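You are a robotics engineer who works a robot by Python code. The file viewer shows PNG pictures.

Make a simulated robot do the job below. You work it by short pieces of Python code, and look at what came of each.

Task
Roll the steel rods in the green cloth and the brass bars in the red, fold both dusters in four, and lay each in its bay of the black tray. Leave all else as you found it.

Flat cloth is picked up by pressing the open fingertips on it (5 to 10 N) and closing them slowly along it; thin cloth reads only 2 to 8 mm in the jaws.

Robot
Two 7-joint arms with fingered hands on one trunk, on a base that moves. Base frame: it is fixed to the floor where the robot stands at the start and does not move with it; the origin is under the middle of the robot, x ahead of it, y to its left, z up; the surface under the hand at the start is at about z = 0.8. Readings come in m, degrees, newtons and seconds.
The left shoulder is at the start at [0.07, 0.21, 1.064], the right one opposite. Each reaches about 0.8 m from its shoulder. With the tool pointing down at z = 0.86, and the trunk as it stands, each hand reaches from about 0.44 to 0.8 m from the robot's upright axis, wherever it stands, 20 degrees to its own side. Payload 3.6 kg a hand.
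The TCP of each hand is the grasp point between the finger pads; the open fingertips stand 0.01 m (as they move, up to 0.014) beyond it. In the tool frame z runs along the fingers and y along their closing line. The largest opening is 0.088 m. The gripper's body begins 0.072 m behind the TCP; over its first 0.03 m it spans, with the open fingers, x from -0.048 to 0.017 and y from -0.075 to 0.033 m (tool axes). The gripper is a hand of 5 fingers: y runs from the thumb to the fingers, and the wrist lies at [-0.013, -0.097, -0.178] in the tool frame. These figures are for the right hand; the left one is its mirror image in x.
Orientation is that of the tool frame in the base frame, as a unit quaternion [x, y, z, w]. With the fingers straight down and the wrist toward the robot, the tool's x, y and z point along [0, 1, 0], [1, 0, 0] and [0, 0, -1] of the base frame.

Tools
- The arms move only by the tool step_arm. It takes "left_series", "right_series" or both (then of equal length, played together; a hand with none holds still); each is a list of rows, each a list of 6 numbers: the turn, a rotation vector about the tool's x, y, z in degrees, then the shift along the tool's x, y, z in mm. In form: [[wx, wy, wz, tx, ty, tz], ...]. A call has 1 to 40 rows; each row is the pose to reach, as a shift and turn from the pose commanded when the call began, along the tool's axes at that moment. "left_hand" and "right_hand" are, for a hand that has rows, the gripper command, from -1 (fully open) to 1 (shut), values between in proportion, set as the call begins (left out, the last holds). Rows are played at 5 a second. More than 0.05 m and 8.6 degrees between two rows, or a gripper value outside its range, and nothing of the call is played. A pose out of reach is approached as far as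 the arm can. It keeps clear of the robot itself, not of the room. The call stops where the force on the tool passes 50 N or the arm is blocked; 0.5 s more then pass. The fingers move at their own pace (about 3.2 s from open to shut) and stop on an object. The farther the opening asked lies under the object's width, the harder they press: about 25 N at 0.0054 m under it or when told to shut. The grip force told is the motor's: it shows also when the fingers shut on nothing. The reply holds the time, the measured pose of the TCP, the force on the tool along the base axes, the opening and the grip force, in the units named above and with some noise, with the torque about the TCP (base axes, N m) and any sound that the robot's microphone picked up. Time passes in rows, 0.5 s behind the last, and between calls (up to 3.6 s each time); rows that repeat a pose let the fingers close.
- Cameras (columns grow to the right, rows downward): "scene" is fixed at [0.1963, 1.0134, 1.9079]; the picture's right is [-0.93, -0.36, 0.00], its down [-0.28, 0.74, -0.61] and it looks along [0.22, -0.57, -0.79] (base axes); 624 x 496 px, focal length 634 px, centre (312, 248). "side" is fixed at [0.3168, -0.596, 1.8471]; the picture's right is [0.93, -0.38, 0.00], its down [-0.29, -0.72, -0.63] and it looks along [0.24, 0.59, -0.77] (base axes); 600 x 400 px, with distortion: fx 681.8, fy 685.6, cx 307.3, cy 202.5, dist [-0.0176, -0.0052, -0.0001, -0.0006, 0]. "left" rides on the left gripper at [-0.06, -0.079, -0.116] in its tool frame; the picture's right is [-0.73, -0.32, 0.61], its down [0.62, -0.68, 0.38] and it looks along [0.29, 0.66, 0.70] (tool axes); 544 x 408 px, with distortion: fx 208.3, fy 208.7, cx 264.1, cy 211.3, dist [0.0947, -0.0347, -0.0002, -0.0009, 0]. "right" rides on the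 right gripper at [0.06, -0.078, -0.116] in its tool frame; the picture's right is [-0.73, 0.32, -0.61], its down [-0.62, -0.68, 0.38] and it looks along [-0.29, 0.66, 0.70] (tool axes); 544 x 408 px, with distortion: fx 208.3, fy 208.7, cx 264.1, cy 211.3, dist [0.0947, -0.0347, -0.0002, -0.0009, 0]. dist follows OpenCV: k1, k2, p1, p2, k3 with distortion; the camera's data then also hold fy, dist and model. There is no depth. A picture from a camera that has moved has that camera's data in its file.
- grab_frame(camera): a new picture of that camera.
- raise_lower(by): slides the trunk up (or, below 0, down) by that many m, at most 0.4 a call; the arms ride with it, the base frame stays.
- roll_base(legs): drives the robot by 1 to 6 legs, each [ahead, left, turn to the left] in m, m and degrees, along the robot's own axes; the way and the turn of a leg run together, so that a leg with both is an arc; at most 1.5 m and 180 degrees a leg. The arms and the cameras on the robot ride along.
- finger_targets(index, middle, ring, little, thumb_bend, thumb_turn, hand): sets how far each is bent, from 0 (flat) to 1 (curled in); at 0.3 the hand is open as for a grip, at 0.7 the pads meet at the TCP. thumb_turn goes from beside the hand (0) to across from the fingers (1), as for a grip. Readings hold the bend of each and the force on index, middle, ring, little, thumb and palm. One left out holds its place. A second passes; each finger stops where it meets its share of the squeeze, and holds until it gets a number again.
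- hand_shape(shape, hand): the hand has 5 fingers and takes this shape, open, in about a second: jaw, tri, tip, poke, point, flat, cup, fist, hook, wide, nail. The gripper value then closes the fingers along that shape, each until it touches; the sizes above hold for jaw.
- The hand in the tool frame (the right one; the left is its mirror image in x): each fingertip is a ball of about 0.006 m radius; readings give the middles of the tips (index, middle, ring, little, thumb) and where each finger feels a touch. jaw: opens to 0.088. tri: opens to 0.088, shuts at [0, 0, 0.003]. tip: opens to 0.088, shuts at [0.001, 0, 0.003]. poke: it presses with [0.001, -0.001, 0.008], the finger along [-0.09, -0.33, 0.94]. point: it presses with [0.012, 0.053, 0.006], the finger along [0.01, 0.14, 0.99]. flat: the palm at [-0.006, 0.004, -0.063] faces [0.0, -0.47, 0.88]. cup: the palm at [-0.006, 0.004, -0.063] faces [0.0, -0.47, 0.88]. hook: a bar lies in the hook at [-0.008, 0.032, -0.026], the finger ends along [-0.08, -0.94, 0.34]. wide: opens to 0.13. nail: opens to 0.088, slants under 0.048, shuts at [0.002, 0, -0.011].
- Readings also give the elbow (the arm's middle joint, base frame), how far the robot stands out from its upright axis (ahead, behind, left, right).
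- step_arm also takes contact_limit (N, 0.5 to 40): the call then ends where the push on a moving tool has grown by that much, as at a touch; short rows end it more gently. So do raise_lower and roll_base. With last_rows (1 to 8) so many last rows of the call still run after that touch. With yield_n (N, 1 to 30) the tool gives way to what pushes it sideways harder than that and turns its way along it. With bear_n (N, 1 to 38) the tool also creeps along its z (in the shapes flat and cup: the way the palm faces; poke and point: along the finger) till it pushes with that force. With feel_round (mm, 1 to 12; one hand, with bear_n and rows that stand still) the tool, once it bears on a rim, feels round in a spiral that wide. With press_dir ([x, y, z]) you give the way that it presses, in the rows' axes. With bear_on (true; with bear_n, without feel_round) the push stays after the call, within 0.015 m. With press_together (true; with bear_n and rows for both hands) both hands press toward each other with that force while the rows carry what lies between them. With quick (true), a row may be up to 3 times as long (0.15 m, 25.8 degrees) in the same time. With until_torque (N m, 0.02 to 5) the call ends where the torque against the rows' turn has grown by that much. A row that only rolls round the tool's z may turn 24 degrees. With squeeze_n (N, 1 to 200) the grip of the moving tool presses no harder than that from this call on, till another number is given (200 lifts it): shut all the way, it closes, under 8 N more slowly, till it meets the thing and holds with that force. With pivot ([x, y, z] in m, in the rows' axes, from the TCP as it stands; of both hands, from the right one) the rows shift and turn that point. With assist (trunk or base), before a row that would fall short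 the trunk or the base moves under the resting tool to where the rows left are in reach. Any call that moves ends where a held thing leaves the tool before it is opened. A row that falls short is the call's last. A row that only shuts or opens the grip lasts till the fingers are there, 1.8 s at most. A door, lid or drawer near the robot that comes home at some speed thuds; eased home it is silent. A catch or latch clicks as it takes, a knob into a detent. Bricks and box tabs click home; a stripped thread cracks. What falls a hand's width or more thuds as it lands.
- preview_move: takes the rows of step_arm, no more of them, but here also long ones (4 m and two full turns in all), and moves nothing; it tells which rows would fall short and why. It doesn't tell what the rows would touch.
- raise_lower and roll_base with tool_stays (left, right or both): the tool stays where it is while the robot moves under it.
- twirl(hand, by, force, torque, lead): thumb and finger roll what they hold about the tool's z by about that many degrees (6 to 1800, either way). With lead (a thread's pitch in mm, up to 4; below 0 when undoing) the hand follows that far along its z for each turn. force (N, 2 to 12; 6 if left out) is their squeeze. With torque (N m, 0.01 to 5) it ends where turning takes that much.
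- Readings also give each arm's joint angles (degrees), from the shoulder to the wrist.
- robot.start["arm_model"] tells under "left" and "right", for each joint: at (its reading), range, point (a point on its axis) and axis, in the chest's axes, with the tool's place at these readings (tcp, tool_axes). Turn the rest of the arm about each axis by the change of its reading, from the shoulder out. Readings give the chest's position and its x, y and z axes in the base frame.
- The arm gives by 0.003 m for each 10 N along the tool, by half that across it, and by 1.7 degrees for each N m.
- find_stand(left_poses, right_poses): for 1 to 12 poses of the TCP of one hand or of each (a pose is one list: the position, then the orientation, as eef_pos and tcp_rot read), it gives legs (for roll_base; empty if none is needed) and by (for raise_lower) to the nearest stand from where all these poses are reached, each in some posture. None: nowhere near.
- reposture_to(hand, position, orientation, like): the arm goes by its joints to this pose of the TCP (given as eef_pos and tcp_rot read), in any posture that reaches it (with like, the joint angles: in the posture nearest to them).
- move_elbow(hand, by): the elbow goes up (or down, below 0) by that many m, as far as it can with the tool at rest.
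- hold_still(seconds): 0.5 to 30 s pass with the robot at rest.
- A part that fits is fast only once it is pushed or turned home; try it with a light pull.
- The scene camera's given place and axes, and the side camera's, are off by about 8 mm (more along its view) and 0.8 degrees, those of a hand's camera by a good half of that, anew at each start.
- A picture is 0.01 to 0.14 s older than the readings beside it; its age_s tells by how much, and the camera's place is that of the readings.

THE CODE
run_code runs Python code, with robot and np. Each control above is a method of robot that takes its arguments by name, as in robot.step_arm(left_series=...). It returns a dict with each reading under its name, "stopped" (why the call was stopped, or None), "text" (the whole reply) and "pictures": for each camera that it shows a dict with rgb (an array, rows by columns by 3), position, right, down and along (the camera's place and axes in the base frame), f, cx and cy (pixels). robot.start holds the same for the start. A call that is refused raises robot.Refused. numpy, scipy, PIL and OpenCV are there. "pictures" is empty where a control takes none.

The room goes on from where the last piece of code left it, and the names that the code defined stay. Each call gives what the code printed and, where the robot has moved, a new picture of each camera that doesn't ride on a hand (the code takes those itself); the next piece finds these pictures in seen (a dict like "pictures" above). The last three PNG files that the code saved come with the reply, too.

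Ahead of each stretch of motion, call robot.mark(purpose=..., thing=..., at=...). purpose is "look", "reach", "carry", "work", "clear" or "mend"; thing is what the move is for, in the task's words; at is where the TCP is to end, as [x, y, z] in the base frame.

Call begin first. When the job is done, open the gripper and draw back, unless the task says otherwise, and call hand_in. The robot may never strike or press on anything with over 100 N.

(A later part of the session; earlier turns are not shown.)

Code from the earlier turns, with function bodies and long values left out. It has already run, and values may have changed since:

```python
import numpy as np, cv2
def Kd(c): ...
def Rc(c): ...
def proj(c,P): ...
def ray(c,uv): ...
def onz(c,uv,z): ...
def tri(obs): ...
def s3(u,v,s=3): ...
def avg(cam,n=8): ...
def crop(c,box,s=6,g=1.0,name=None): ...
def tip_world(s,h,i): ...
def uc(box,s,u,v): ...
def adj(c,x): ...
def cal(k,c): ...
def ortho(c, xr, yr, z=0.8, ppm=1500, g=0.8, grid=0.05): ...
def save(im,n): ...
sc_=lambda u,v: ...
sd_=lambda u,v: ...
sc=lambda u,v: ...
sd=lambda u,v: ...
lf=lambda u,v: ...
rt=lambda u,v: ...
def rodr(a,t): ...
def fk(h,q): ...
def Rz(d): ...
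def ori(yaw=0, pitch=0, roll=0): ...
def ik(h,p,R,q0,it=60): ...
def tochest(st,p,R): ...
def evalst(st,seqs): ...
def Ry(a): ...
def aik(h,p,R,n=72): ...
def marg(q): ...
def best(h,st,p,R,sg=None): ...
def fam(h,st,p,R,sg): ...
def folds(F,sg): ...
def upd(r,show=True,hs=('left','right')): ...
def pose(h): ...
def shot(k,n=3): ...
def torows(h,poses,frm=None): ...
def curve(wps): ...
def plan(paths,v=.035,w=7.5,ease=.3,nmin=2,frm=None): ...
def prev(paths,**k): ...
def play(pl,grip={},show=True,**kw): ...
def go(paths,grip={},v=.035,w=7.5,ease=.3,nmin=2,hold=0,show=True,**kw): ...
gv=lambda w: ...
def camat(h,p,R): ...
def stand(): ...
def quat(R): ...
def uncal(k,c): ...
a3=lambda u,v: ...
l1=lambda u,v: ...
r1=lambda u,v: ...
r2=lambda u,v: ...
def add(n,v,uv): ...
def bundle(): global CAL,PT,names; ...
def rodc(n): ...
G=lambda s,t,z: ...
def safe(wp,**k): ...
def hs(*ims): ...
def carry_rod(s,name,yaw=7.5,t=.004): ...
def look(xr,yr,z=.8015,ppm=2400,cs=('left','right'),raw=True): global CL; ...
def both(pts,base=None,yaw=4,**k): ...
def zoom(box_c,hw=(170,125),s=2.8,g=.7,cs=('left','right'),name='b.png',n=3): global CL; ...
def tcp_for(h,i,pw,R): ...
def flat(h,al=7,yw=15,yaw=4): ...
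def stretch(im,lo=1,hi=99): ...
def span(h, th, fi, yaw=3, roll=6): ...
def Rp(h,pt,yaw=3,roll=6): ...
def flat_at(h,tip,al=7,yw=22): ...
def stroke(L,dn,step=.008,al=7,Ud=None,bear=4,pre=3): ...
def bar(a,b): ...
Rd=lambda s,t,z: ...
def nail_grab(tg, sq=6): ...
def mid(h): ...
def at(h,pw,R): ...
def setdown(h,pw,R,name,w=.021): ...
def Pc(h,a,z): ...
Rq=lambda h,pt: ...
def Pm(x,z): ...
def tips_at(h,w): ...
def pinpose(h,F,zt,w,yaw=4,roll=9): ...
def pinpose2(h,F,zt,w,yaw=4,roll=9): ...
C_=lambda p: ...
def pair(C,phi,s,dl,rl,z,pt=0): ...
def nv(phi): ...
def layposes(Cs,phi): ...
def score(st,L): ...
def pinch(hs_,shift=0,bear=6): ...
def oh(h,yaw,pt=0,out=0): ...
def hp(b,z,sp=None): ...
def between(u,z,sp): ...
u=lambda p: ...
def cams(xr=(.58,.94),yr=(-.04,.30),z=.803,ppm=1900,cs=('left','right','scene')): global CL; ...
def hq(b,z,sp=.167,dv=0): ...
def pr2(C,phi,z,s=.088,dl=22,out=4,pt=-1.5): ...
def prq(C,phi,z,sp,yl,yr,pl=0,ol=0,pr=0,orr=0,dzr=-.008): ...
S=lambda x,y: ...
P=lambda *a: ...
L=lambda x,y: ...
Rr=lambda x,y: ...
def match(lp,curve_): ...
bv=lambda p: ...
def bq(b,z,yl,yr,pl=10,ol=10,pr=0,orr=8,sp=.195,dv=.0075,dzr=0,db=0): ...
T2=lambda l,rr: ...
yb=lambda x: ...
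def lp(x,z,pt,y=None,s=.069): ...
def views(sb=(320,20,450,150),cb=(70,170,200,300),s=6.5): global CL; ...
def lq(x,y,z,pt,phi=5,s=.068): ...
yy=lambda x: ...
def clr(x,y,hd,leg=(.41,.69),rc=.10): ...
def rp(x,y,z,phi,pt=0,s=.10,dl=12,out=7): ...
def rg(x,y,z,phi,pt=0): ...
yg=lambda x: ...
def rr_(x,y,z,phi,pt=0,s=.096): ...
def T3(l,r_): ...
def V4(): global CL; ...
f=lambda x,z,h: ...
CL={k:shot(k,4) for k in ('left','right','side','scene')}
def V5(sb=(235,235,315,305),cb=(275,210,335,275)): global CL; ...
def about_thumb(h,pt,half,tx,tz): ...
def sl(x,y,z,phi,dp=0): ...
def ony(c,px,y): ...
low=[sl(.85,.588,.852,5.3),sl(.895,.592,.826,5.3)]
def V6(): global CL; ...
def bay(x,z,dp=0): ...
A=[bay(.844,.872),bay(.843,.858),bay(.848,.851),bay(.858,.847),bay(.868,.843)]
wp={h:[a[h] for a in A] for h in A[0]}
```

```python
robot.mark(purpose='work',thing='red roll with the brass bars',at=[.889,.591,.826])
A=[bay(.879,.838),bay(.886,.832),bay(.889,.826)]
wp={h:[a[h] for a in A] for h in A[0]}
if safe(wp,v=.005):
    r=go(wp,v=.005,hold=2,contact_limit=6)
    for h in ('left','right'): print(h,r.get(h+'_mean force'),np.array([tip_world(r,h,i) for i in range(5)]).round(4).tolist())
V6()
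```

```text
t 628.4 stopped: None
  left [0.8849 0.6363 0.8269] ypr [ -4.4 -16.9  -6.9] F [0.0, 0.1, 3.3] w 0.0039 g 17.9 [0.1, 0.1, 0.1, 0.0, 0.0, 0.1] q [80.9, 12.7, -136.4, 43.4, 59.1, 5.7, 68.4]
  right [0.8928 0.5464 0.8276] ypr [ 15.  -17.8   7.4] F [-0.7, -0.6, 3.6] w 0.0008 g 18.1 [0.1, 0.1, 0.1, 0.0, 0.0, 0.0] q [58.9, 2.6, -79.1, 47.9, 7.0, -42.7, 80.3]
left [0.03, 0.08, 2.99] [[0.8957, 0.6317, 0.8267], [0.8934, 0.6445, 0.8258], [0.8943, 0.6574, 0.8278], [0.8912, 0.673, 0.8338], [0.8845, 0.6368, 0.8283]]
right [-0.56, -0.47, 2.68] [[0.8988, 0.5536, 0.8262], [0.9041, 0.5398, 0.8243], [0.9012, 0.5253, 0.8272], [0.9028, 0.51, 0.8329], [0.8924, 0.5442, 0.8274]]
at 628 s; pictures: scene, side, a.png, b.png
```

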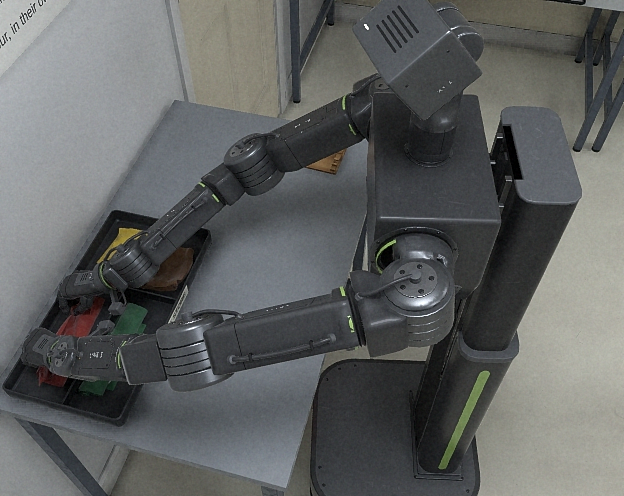

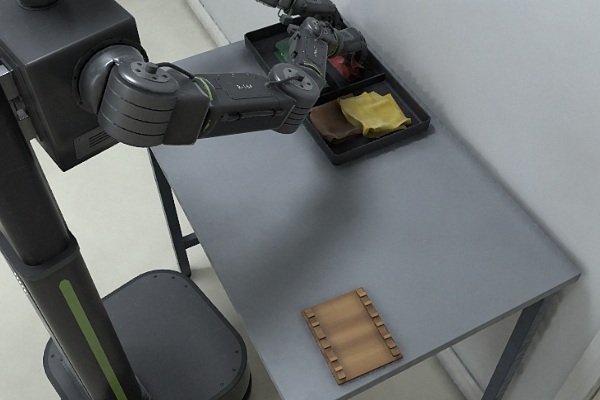

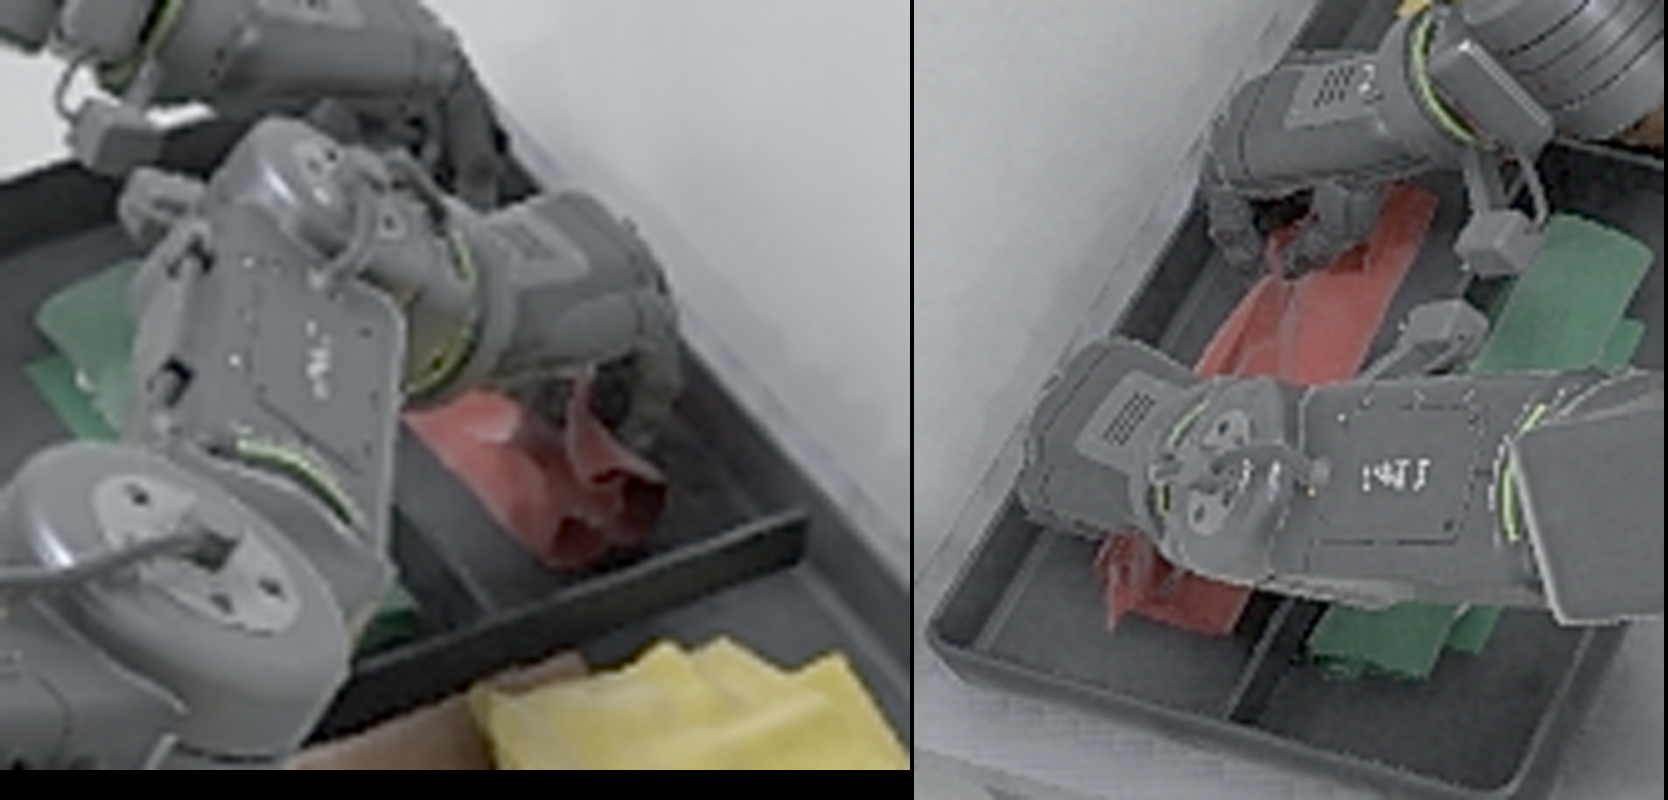

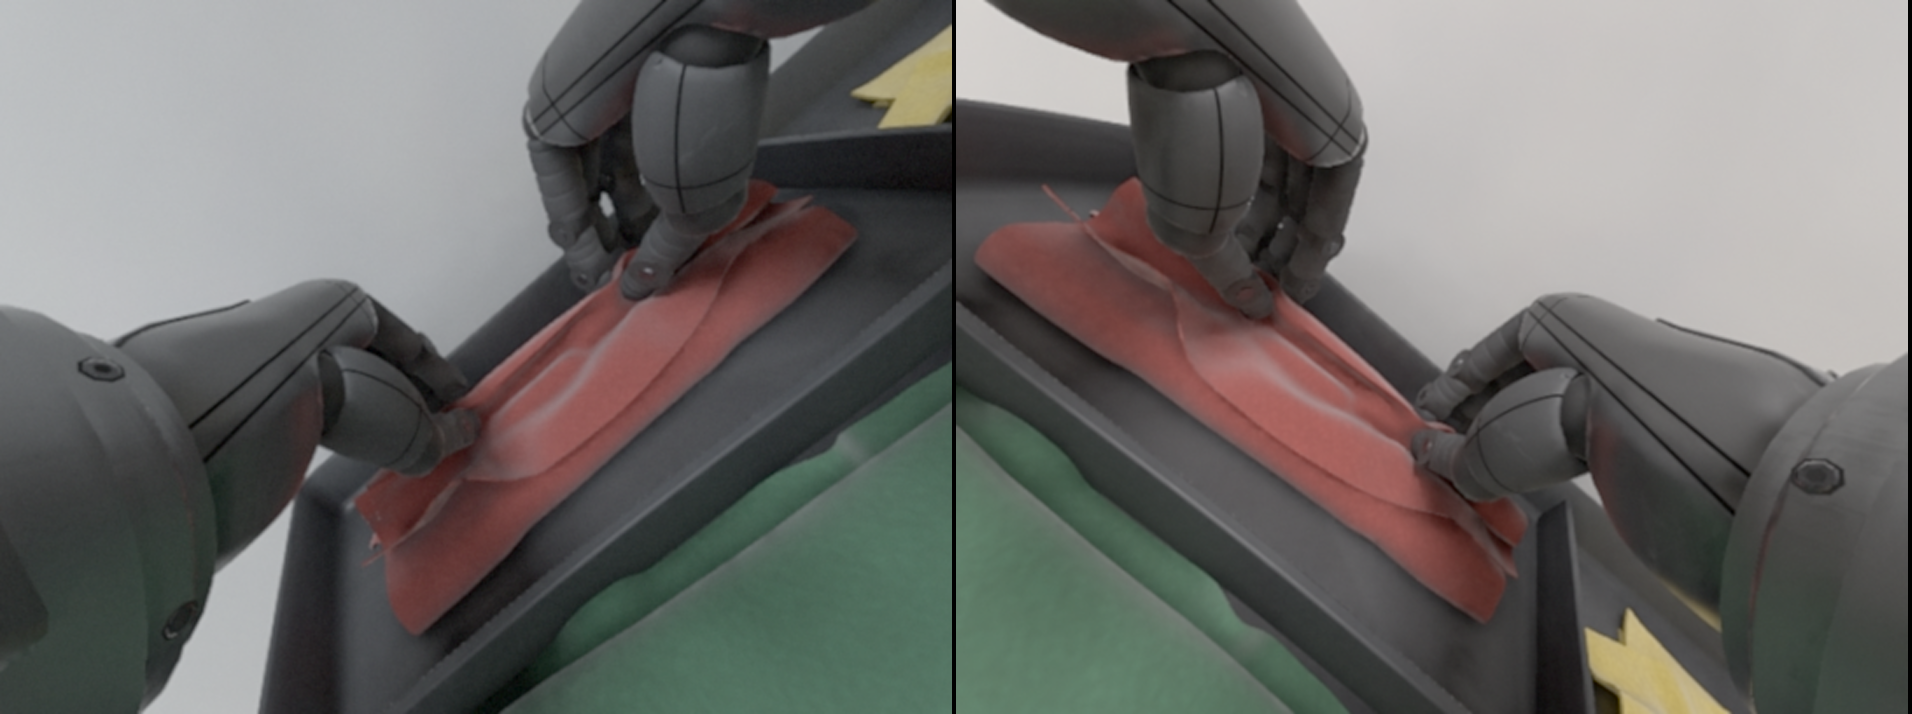

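```python
robot.mark(purpose='clear',thing='red roll with the brass bars',at=[.868,.589,.868])
A=[bay(.888,.830),bay(.887,.831),bay(.885,.832),bay(.883,.834),bay(.881,.838),bay(.879,.844),bay(.876,.852),bay(.873,.86),bay(.87,.866),bay(.868,.868)]
pl={h:[a[h] for a in A] for h in A[0]}
pr=robot.preview_move(**{h+'_series':torows(h,ps) for h,ps in pl.items()});print('short' in pr['text'])
if 'short' not in pr['text']:
    r=play(pl,{'left':gv(.034),'right':gv(.034)})
V6()
```

```text
False
t 631.0 stopped: None
  left [0.8638 0.6342 0.8651] ypr [ -4.9 -17.3  -6.7] F [0.1, -0.1, 0.8] w 0.0333 g 0.0 [0.1, 0.0, 0.1, 0.1, 0.0, 0.0] q [81.5, 26.1, -116.1, 62.6, 50.3, -7.9, 58.5]
  right [0.8728 0.5443 0.8673] ypr [ 15.1 -17.6   6.8] F [-1.0, -0.7, -0.2] w 0.0342 g 0.1 [0.1, 0.0, 0.1, 0.0, 0.0, 0.0] q [60.8, 8.3, -79.2, 63.9, 9.5, -54.0, 79.7]
at 631 s; pictures: scene, side, a.png, b.png
```

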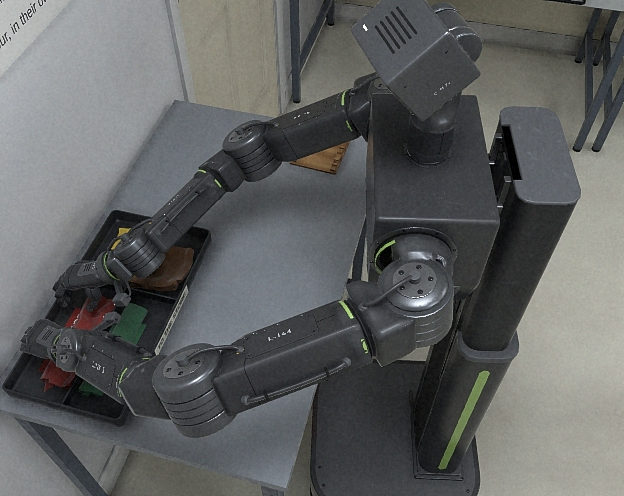

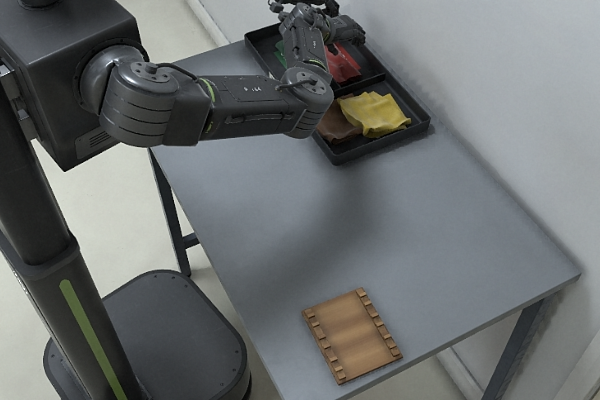

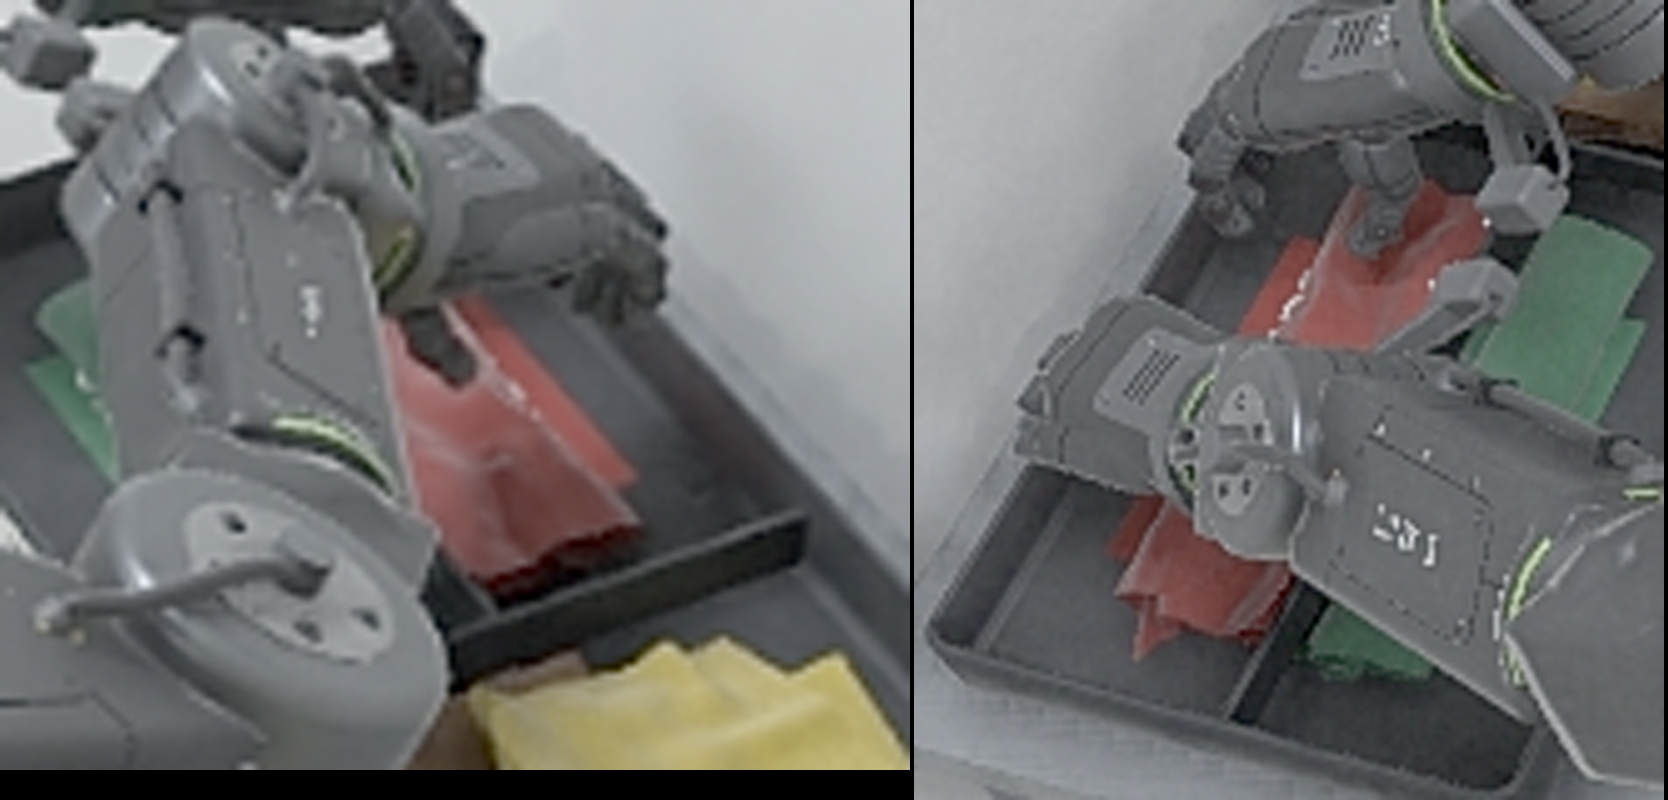

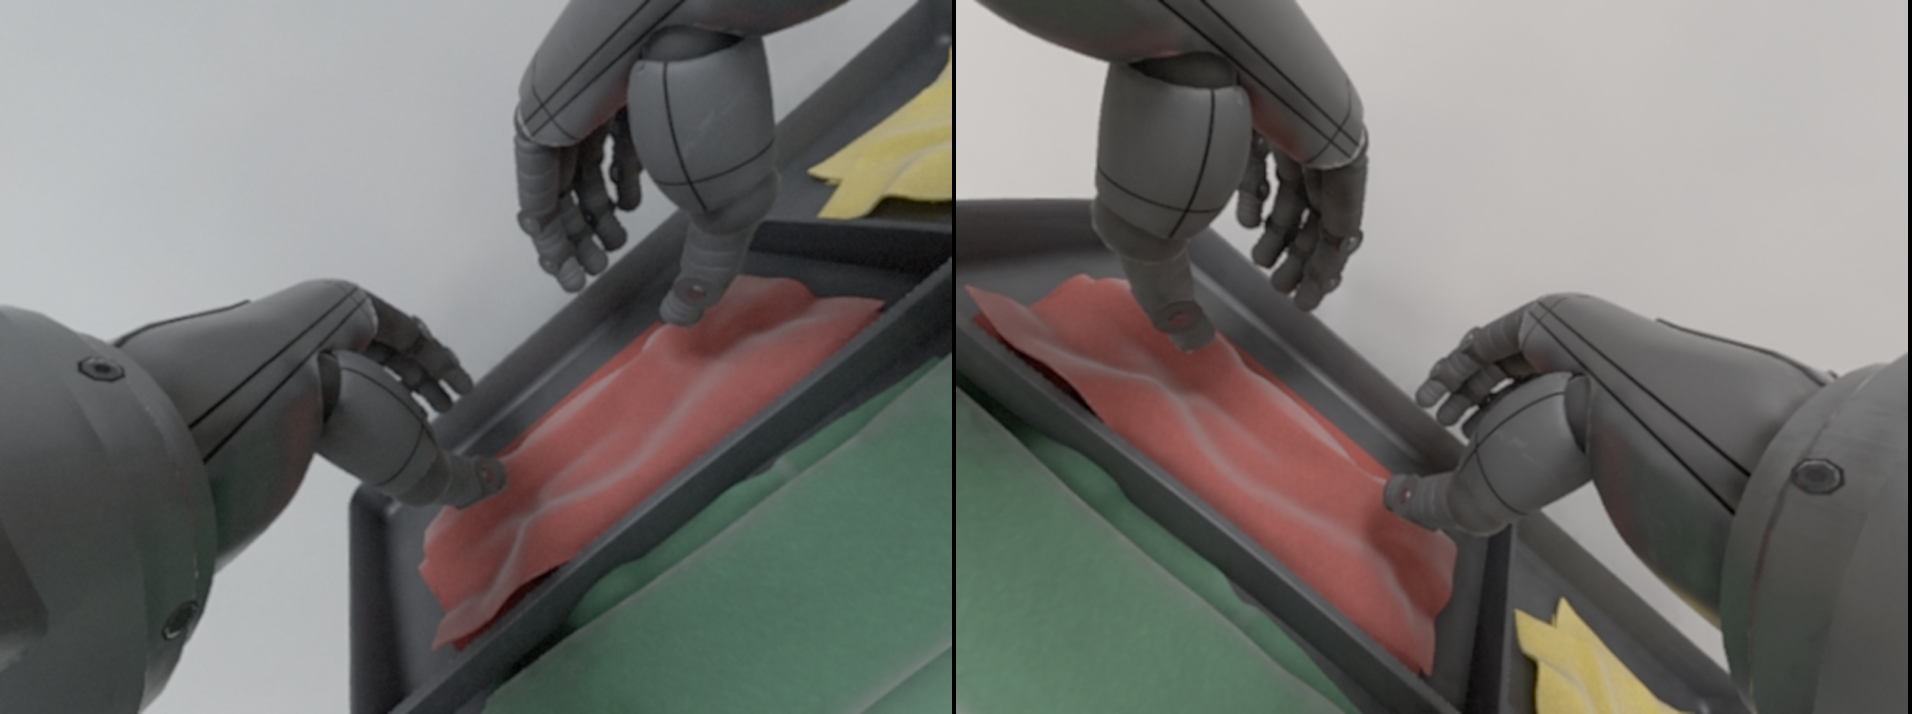

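```python
CL={k:shot(k,8) for k in ('left','right','side','scene')}
save(hs(crop(CL['side'],(320,40,375,95),15,.55),crop(CL['scene'],(30,345,90,405),14,.55)),'a.png')
save(hs(*[ortho(CL[k],(.78,.95),(.45,.73),z=.818,ppm=3300,grid=.02) for k in ('left','right')]),'b.png')
```

```text
at 631 s; pictures: a.png, b.png
```

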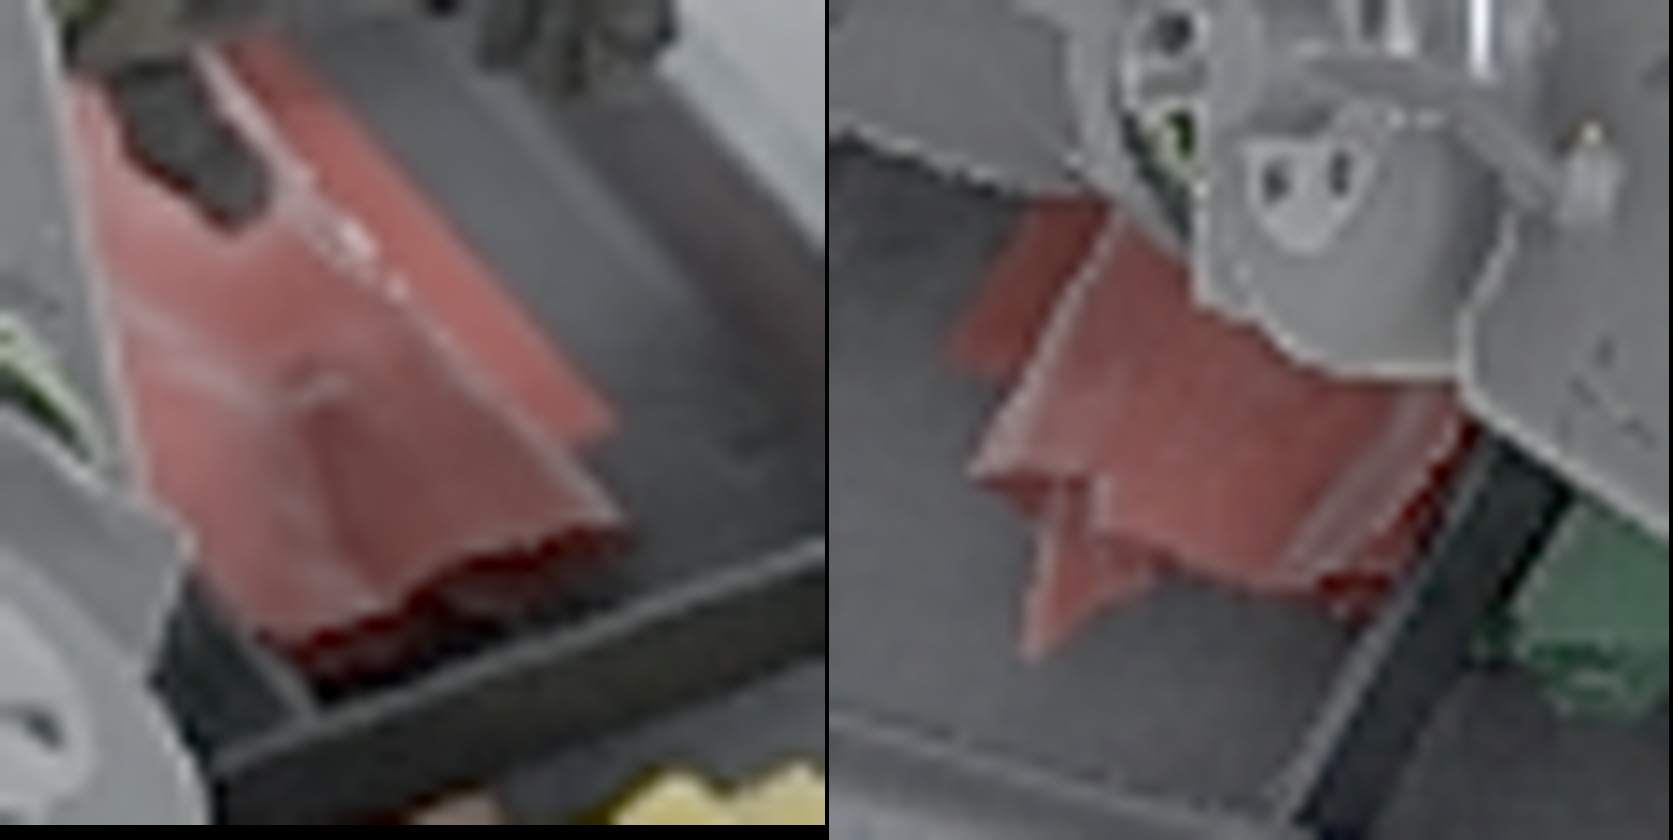

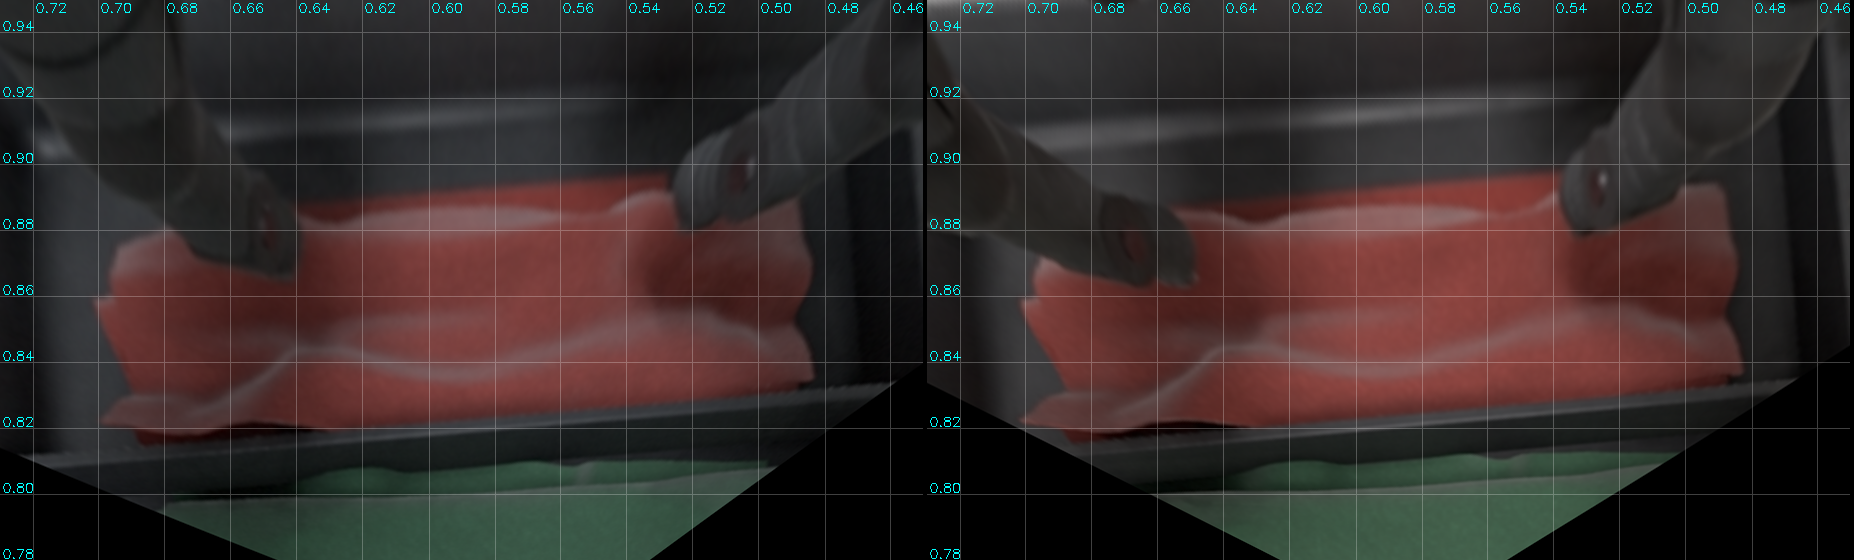

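```python
TY=5.3
def bu(u_,z,pt=-8,s=.093,yc=.589,dl=10):
    c=np.array([.8152,yc,0])+Rz(TY)@[u_,0,0]
    return rp(c[0],c[1],z,TY,pt,s=s,dl=dl,out=7)
st=stand()
for u_,z,pt in ((.03,.83,-8),(.03,.83,0),(-.02,.855,-8),(.085,.828,-12),(.095,.828,-17)):
    T=bu(u_,z,pt)
    for dz in (st[3],.08,.04):
        print(u_,z,pt,round(dz,2),[(fam(h,st[:3]+(dz,),*T[h],-1)[:2]) for h in T])
print(robot.start['arm_model']['left'])
```

```text
0.03 0.83 -8 0.14 [(49, array([ 67.,  26., -89.,  57.,  72., -26.,  17.])), (27, array([ 65.,   5., -90.,  56.,  26., -51.,  80.]))]
0.03 0.83 -8 0.08 [(48, array([ 78.,  30., -98.,  66.,  74., -28.,  25.])), (29, array([  83.,    6., -110.,   65.,   43.,  -51.,   91.]))]
0.03 0.83 -8 0.04 [(48, array([ 82.,  32., -98.,  70.,  75., -32.,  27.])), (29, array([  92.,    6., -116.,   69.,   51.,  -50.,   94.]))]
0.03 0.83 0 0.14 [(44, array([ 69.,  21., -89.,  48.,  83., -35.,   6.])), (24, array([ 67.,   2., -89.,  48.,  41., -50.,  68.]))]
0.03 0.83 0 0.08 [(43, array([ 79.,  26., -97.,  58.,  86., -37.,  14.])), (28, array([  80.,    5., -102.,   58.,   54.,  -52.,   75.]))]
0.03 0.83 0 0.04 [(41, array([  87.,   27., -106.,   62.,   93.,  -37.,   16.])), (28, array([  88.,    6., -108.,   62.,   62.,  -52.,   77.]))]
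-0.02 0.855 -8 0.14 [(50, array([ 68.,  38., -90.,  79.,  56., -30.,  36.])), (27, array([  83.,    6., -117.,   75.,   37.,  -54.,  106.]))]
-0.02 0.855 -8 0.08 [(47, array([  81.,   41., -100.,   85.,   61.,  -32.,   41.])), (24, array([  95.,    6., -122.,   81.,   47.,  -53.,  108.]))]
-0.02 0.855 -8 0.04 [(45, array([  86.,   42., -100.,   88.,   66.,  -35.,   40.])), (25, array([ 101.,    7., -121.,   84.,   52.,  -54.,  106.]))]
0.085 0.828 -12 0.14 [(20, array([ 57.,  -1.,  -7.,  23.,  37., -38., -34.])), (17, array([ 66.,  -5., -88.,  30.,  28., -37.,  72.]))]
0.085 0.828 -12 0.08 [(40, array([ 70.,  18., -81.,  43.,  81., -29.,   1.])), (24, array([ 71.,   2., -88.,  46.,  31., -47.,  73.]))]
0.085 0.828 -12 0.04 [(44, array([ 77.,  22., -89.,  49.,  84., -30.,   8.])), (27, array([ 75.,   4., -88.,  52.,  34., -52.,  73.]))]
0.095 0.828 -17 0.14 [(15, array([ 58.,  -1.,  -7.,  18.,  46., -31., -43.])), (16, array([ 65.,  -6., -88.,  28.,  19., -34.,  80.]))]
0.095 0.828 -17 0.08 [(40, array([ 66.,  18., -73.,  42.,  76., -26.,  -1.])), (24, array([ 70.,   2., -88.,  46.,  23., -45.,  79.]))]
0.095 0.828 -17 0.04 [(44, array([ 76.,  22., -89.,  49.,  82., -24.,  10.])), (27, array([ 74.,   4., -88.,  52.,  27., -50.,  78.]))]
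{'at': [-52.85, 86.81, 72.85, 130.76, 78.72, -77.16, 38.83], 'range': [[-66.0, 170.0], [-23.0, 147.0], [-147.0, 147.0], [2.0, 144.0], [-164.0, 164.0], [-81.0, 81.0], [-172.0, 172.0]], 'point': [[0.0676, 0.1415, 0.0004], [0.0676, 0.2094, 0.0005], [0.0635, 0.3013, -0.0026], [0.0813, 0.5173, 0.0004], [0.167, 0.4833, 0.0324], [0.3134, 0.3621, 0.0882], [0.3466, 0.3621, 0.0443]], 'axis': [[0.0, -1.0, -0.0008], [0.6056, 0.0007, -0.7957], [0.0443, -0.9985, 0.0329], [0.3445, -0.0156, -0.9387], [-0.7393, 0.6117, -0.2815], [-0.5, -0.7787, -0.379], [-0.6041, 0.0001, 0.7969]], 'slides': [False, False, False, False, False, False, False], 'tcp': [0.4108, 0.3495, -0.0894], 'tool_axes': [[0.0004, 1.0, 0.0002], [1.0, -0.0004, 0.0028], [0.0028, 0.0002, -1.0]]}
at 631 s; pictures: none, as the robot has not moved
```

```python
robot.mark(purpose='reach',thing='loose end of the red roll',at=[.845,.592,.831])
A=[bu(.036,.855,-11),bu(.031,.842,-8),bu(.030,.8315,-7)]
wp={h:[a[h] for a in A] for h in A[0]}
if safe(wp,v=.008,w=3):
    r=go(wp,{'left':gv(.026),'right':gv(.026)},v=.008,w=3,hold=2,contact_limit=4)
    for h in ('left','right'): print(h,r.get(h+'_mean force'),np.array([tip_world(r,h,i) for i in range(5)]).round(4).tolist())
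def V7():
    global CL
    CL={k:shot(k,5) for k in ('left','right','side','scene')}
    save(hs(crop(CL['side'],(305,25,385,95),11,.55),crop(CL['scene'],(20,320,110,410),9,.55)),'a.png')
    save(hs(crop(CL['left'],(190,80,530,390),2.7,.55),crop(CL['right'],(0,80,350,390),2.7,.55)),'b.png')
V7()
```

```text
t 635.0 stopped: None
  left [0.8404 0.6381 0.8309] ypr [-4.  -7.  -7.2] F [1.1, 0.6, 1.5] w 0.0269 g 0.2 [0.0, 0.0, 0.0, 0.0, 1.2, 0.0] q [65.3, 27.2, -85.1, 59.5, 68.5, -28.9, 17.7]
  right [0.8495 0.5455 0.8312] ypr [14.2 -6.9  7.3] F [-0.7, 0.0, 1.0] w 0.0252 g 0.1 [0.0, 0.1, 0.0, 0.1, 0.4, 0.1] q [59.4, 5.2, -77.3, 58.4, 20.0, -55.2, 73.0]
left [1.08, 0.49, 1.5] [[0.8588, 0.6317, 0.8309], [0.8604, 0.6453, 0.8295], [0.8622, 0.6596, 0.8302], [0.8633, 0.6738, 0.8389], [0.8215, 0.6394, 0.8268]]
right [-0.41, 0.28, 0.98] [[0.8667, 0.5558, 0.8314], [0.8709, 0.5421, 0.8288], [0.8736, 0.528, 0.8304], [0.8779, 0.5144, 0.8392], [0.8311, 0.5416, 0.8265]]
at 635 s; pictures: scene, side, a.png, b.png
```

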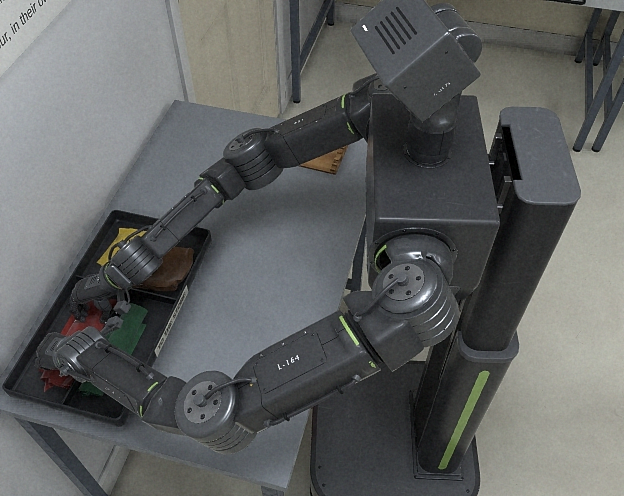

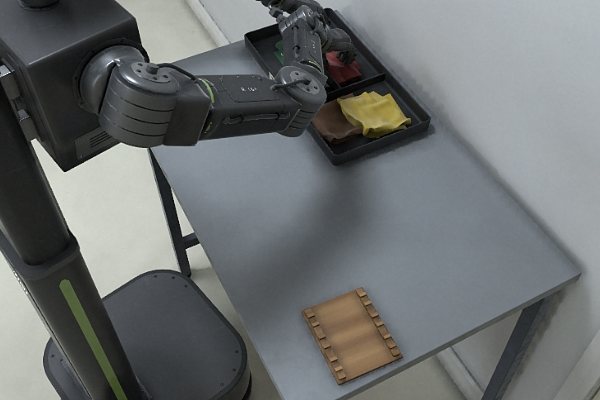

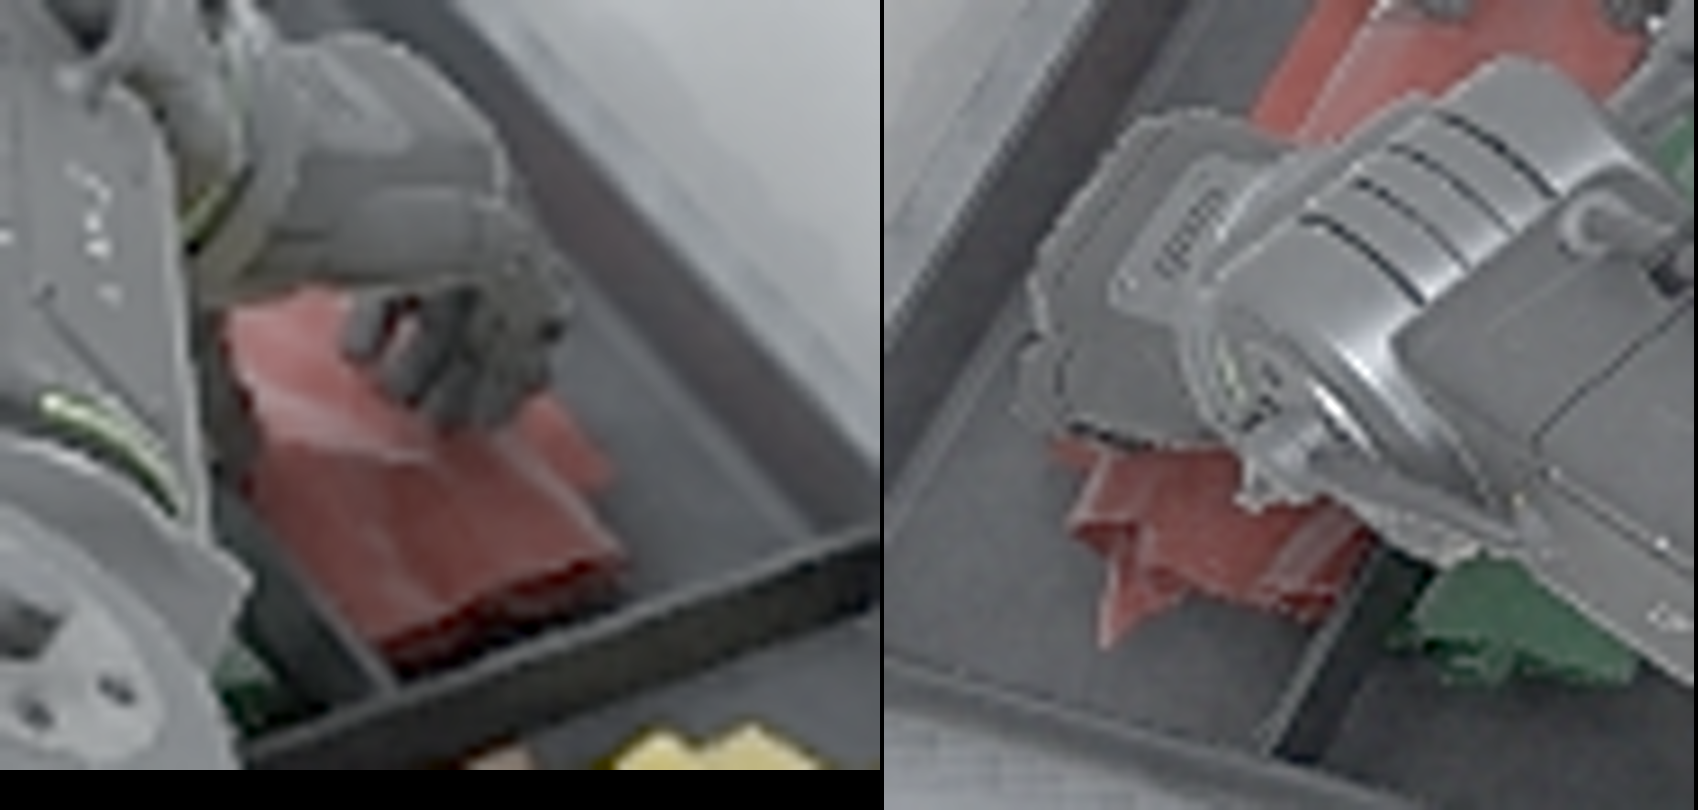

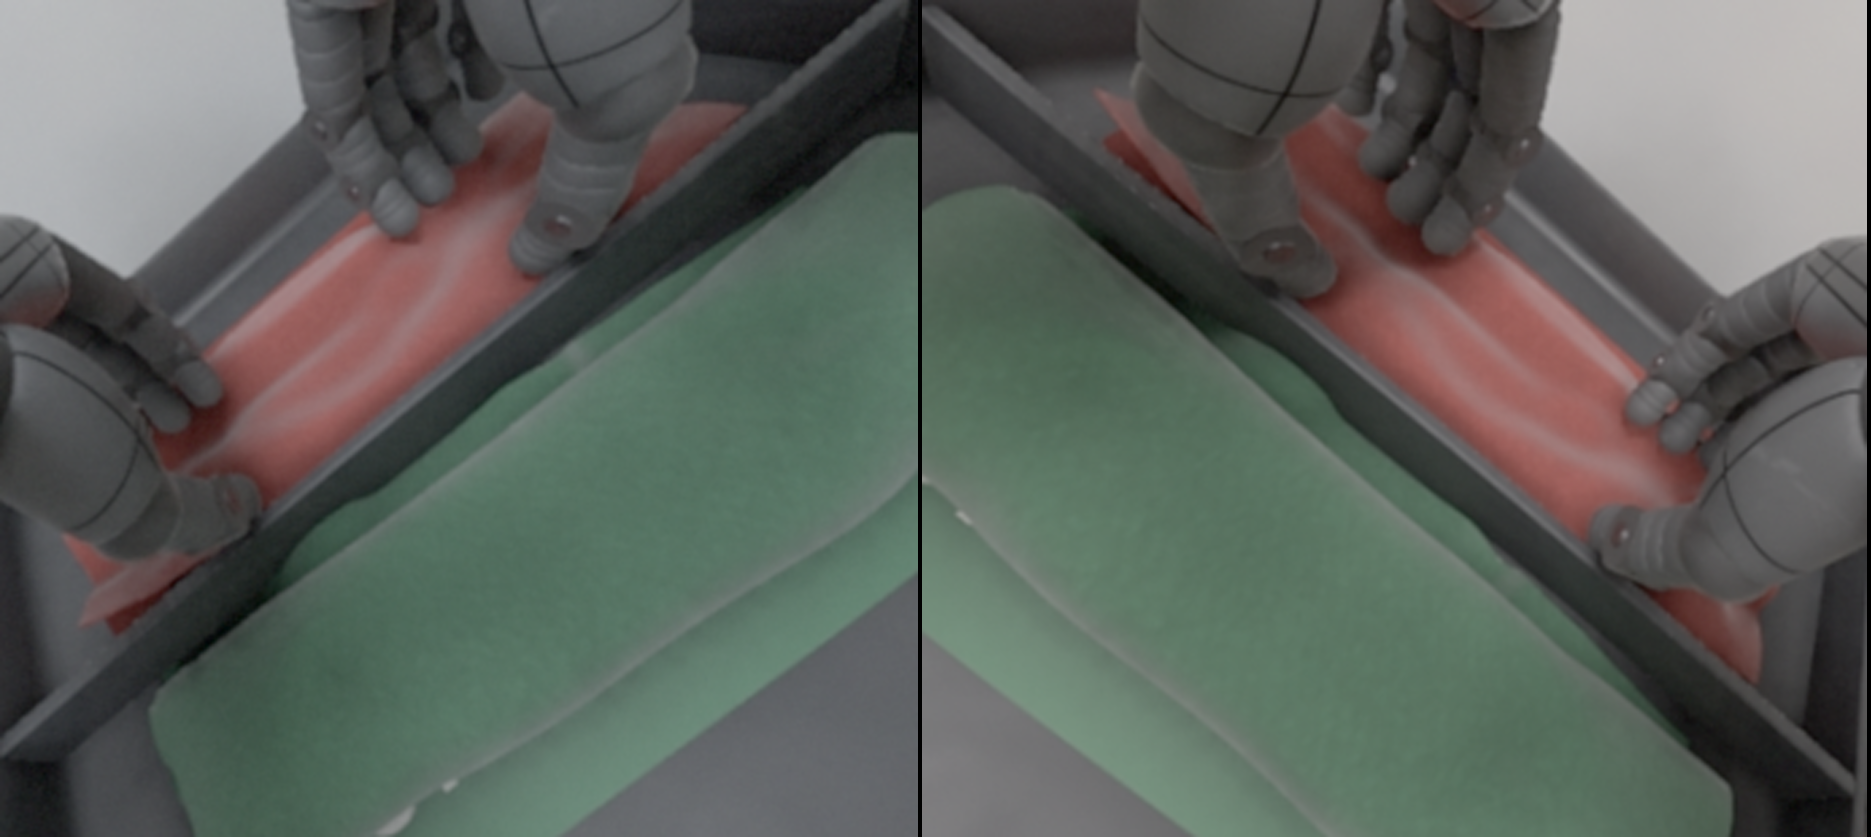

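```python
A=[bu(.0305,.831,-7),bu(.031,.830,-7)]+[bu(.031,.8295,-7)]*6
r=play({h:[a[h] for a in A] for h in A[0]},{'left':1,'right':1},squeeze_n=12)
for h in ('left','right'): print(h,r.get(h+'_mean force'),np.array([tip_world(r,h,i) for i in range(5)]).round(4).tolist())
robot.mark(purpose='work',thing='loose end of the red roll',at=[.845,.592,.846])
T=bu(.030,.846,-7)
r=go({h:[T[h]] for h in T},v=.005,hold=2)
for h in ('left','right'): print(h,r.get(h+'_mean force'),np.array([tip_world(r,h,i) for i in range(5)]).round(4).tolist())
V7()
```

```text
t 638.0 stopped: None
  left [0.8411 0.6379 0.8304] ypr [-3.9 -7.1 -7.2] F [0.4, -0.6, 3.2] w 0.0 g 11.8 [0.0, 0.1, 0.0, 0.0, 0.0, 0.0] q [65.2, 26.8, -85.0, 58.9, 68.8, -28.8, 17.1]
  right [0.8508 0.5454 0.8291] ypr [14.8 -6.9  6.6] F [-1.5, 0.7, 0.8] w 0.0 g 12.3 [0.1, 0.0, 0.1, 0.0, 0.0, 0.0] q [59.5, 4.7, -77.4, 57.2, 20.3, -54.4, 72.0]
left [0.08, -0.33, 1.76] [[0.8396, 0.6295, 0.8278], [0.8438, 0.6459, 0.8254], [0.8422, 0.6609, 0.8271], [0.8429, 0.6735, 0.8358], [0.8425, 0.6377, 0.828]]
right [-1.19, 0.28, 1.56] [[0.8489, 0.5537, 0.8274], [0.8511, 0.5371, 0.8247], [0.8557, 0.5232, 0.8271], [0.8601, 0.5091, 0.8356], [0.8545, 0.5464, 0.828]]
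t 640.0 stopped: None
  left [0.8412 0.6382 0.8452] ypr [-3.5 -6.8 -7. ] F [-0.1, -0.4, -0.4] w 0.0 g 11.6 [0.1, 0.0, 0.1, 0.1, 0.0, 0.1] q [66.5, 28.1, -84.7, 61.7, 66.8, -31.1, 20.2]
  right [0.8491 0.5453 0.8457] ypr [14.2 -6.9  7.1] F [-1.1, -0.4, 0.2] w 0.0 g 3.4 [0.1, 0.0, 0.0, 0.0, 0.0, 0.0] q [60.2, 6.0, -76.4, 60.9, 20.9, -57.5, 72.2]
left [-0.24, -0.22, -0.38] [[0.8409, 0.6292, 0.8437], [0.8438, 0.6463, 0.8403], [0.8421, 0.6612, 0.842], [0.8427, 0.6738, 0.8507], [0.8426, 0.638, 0.8428]]
right [-1.09, -0.43, 0.08] [[0.8473, 0.5537, 0.8441], [0.8503, 0.5359, 0.8427], [0.8582, 0.5239, 0.8425], [0.8619, 0.5102, 0.8515], [0.8514, 0.5444, 0.8474]]
at 640 s; pictures: scene, side, a.png, b.png
```

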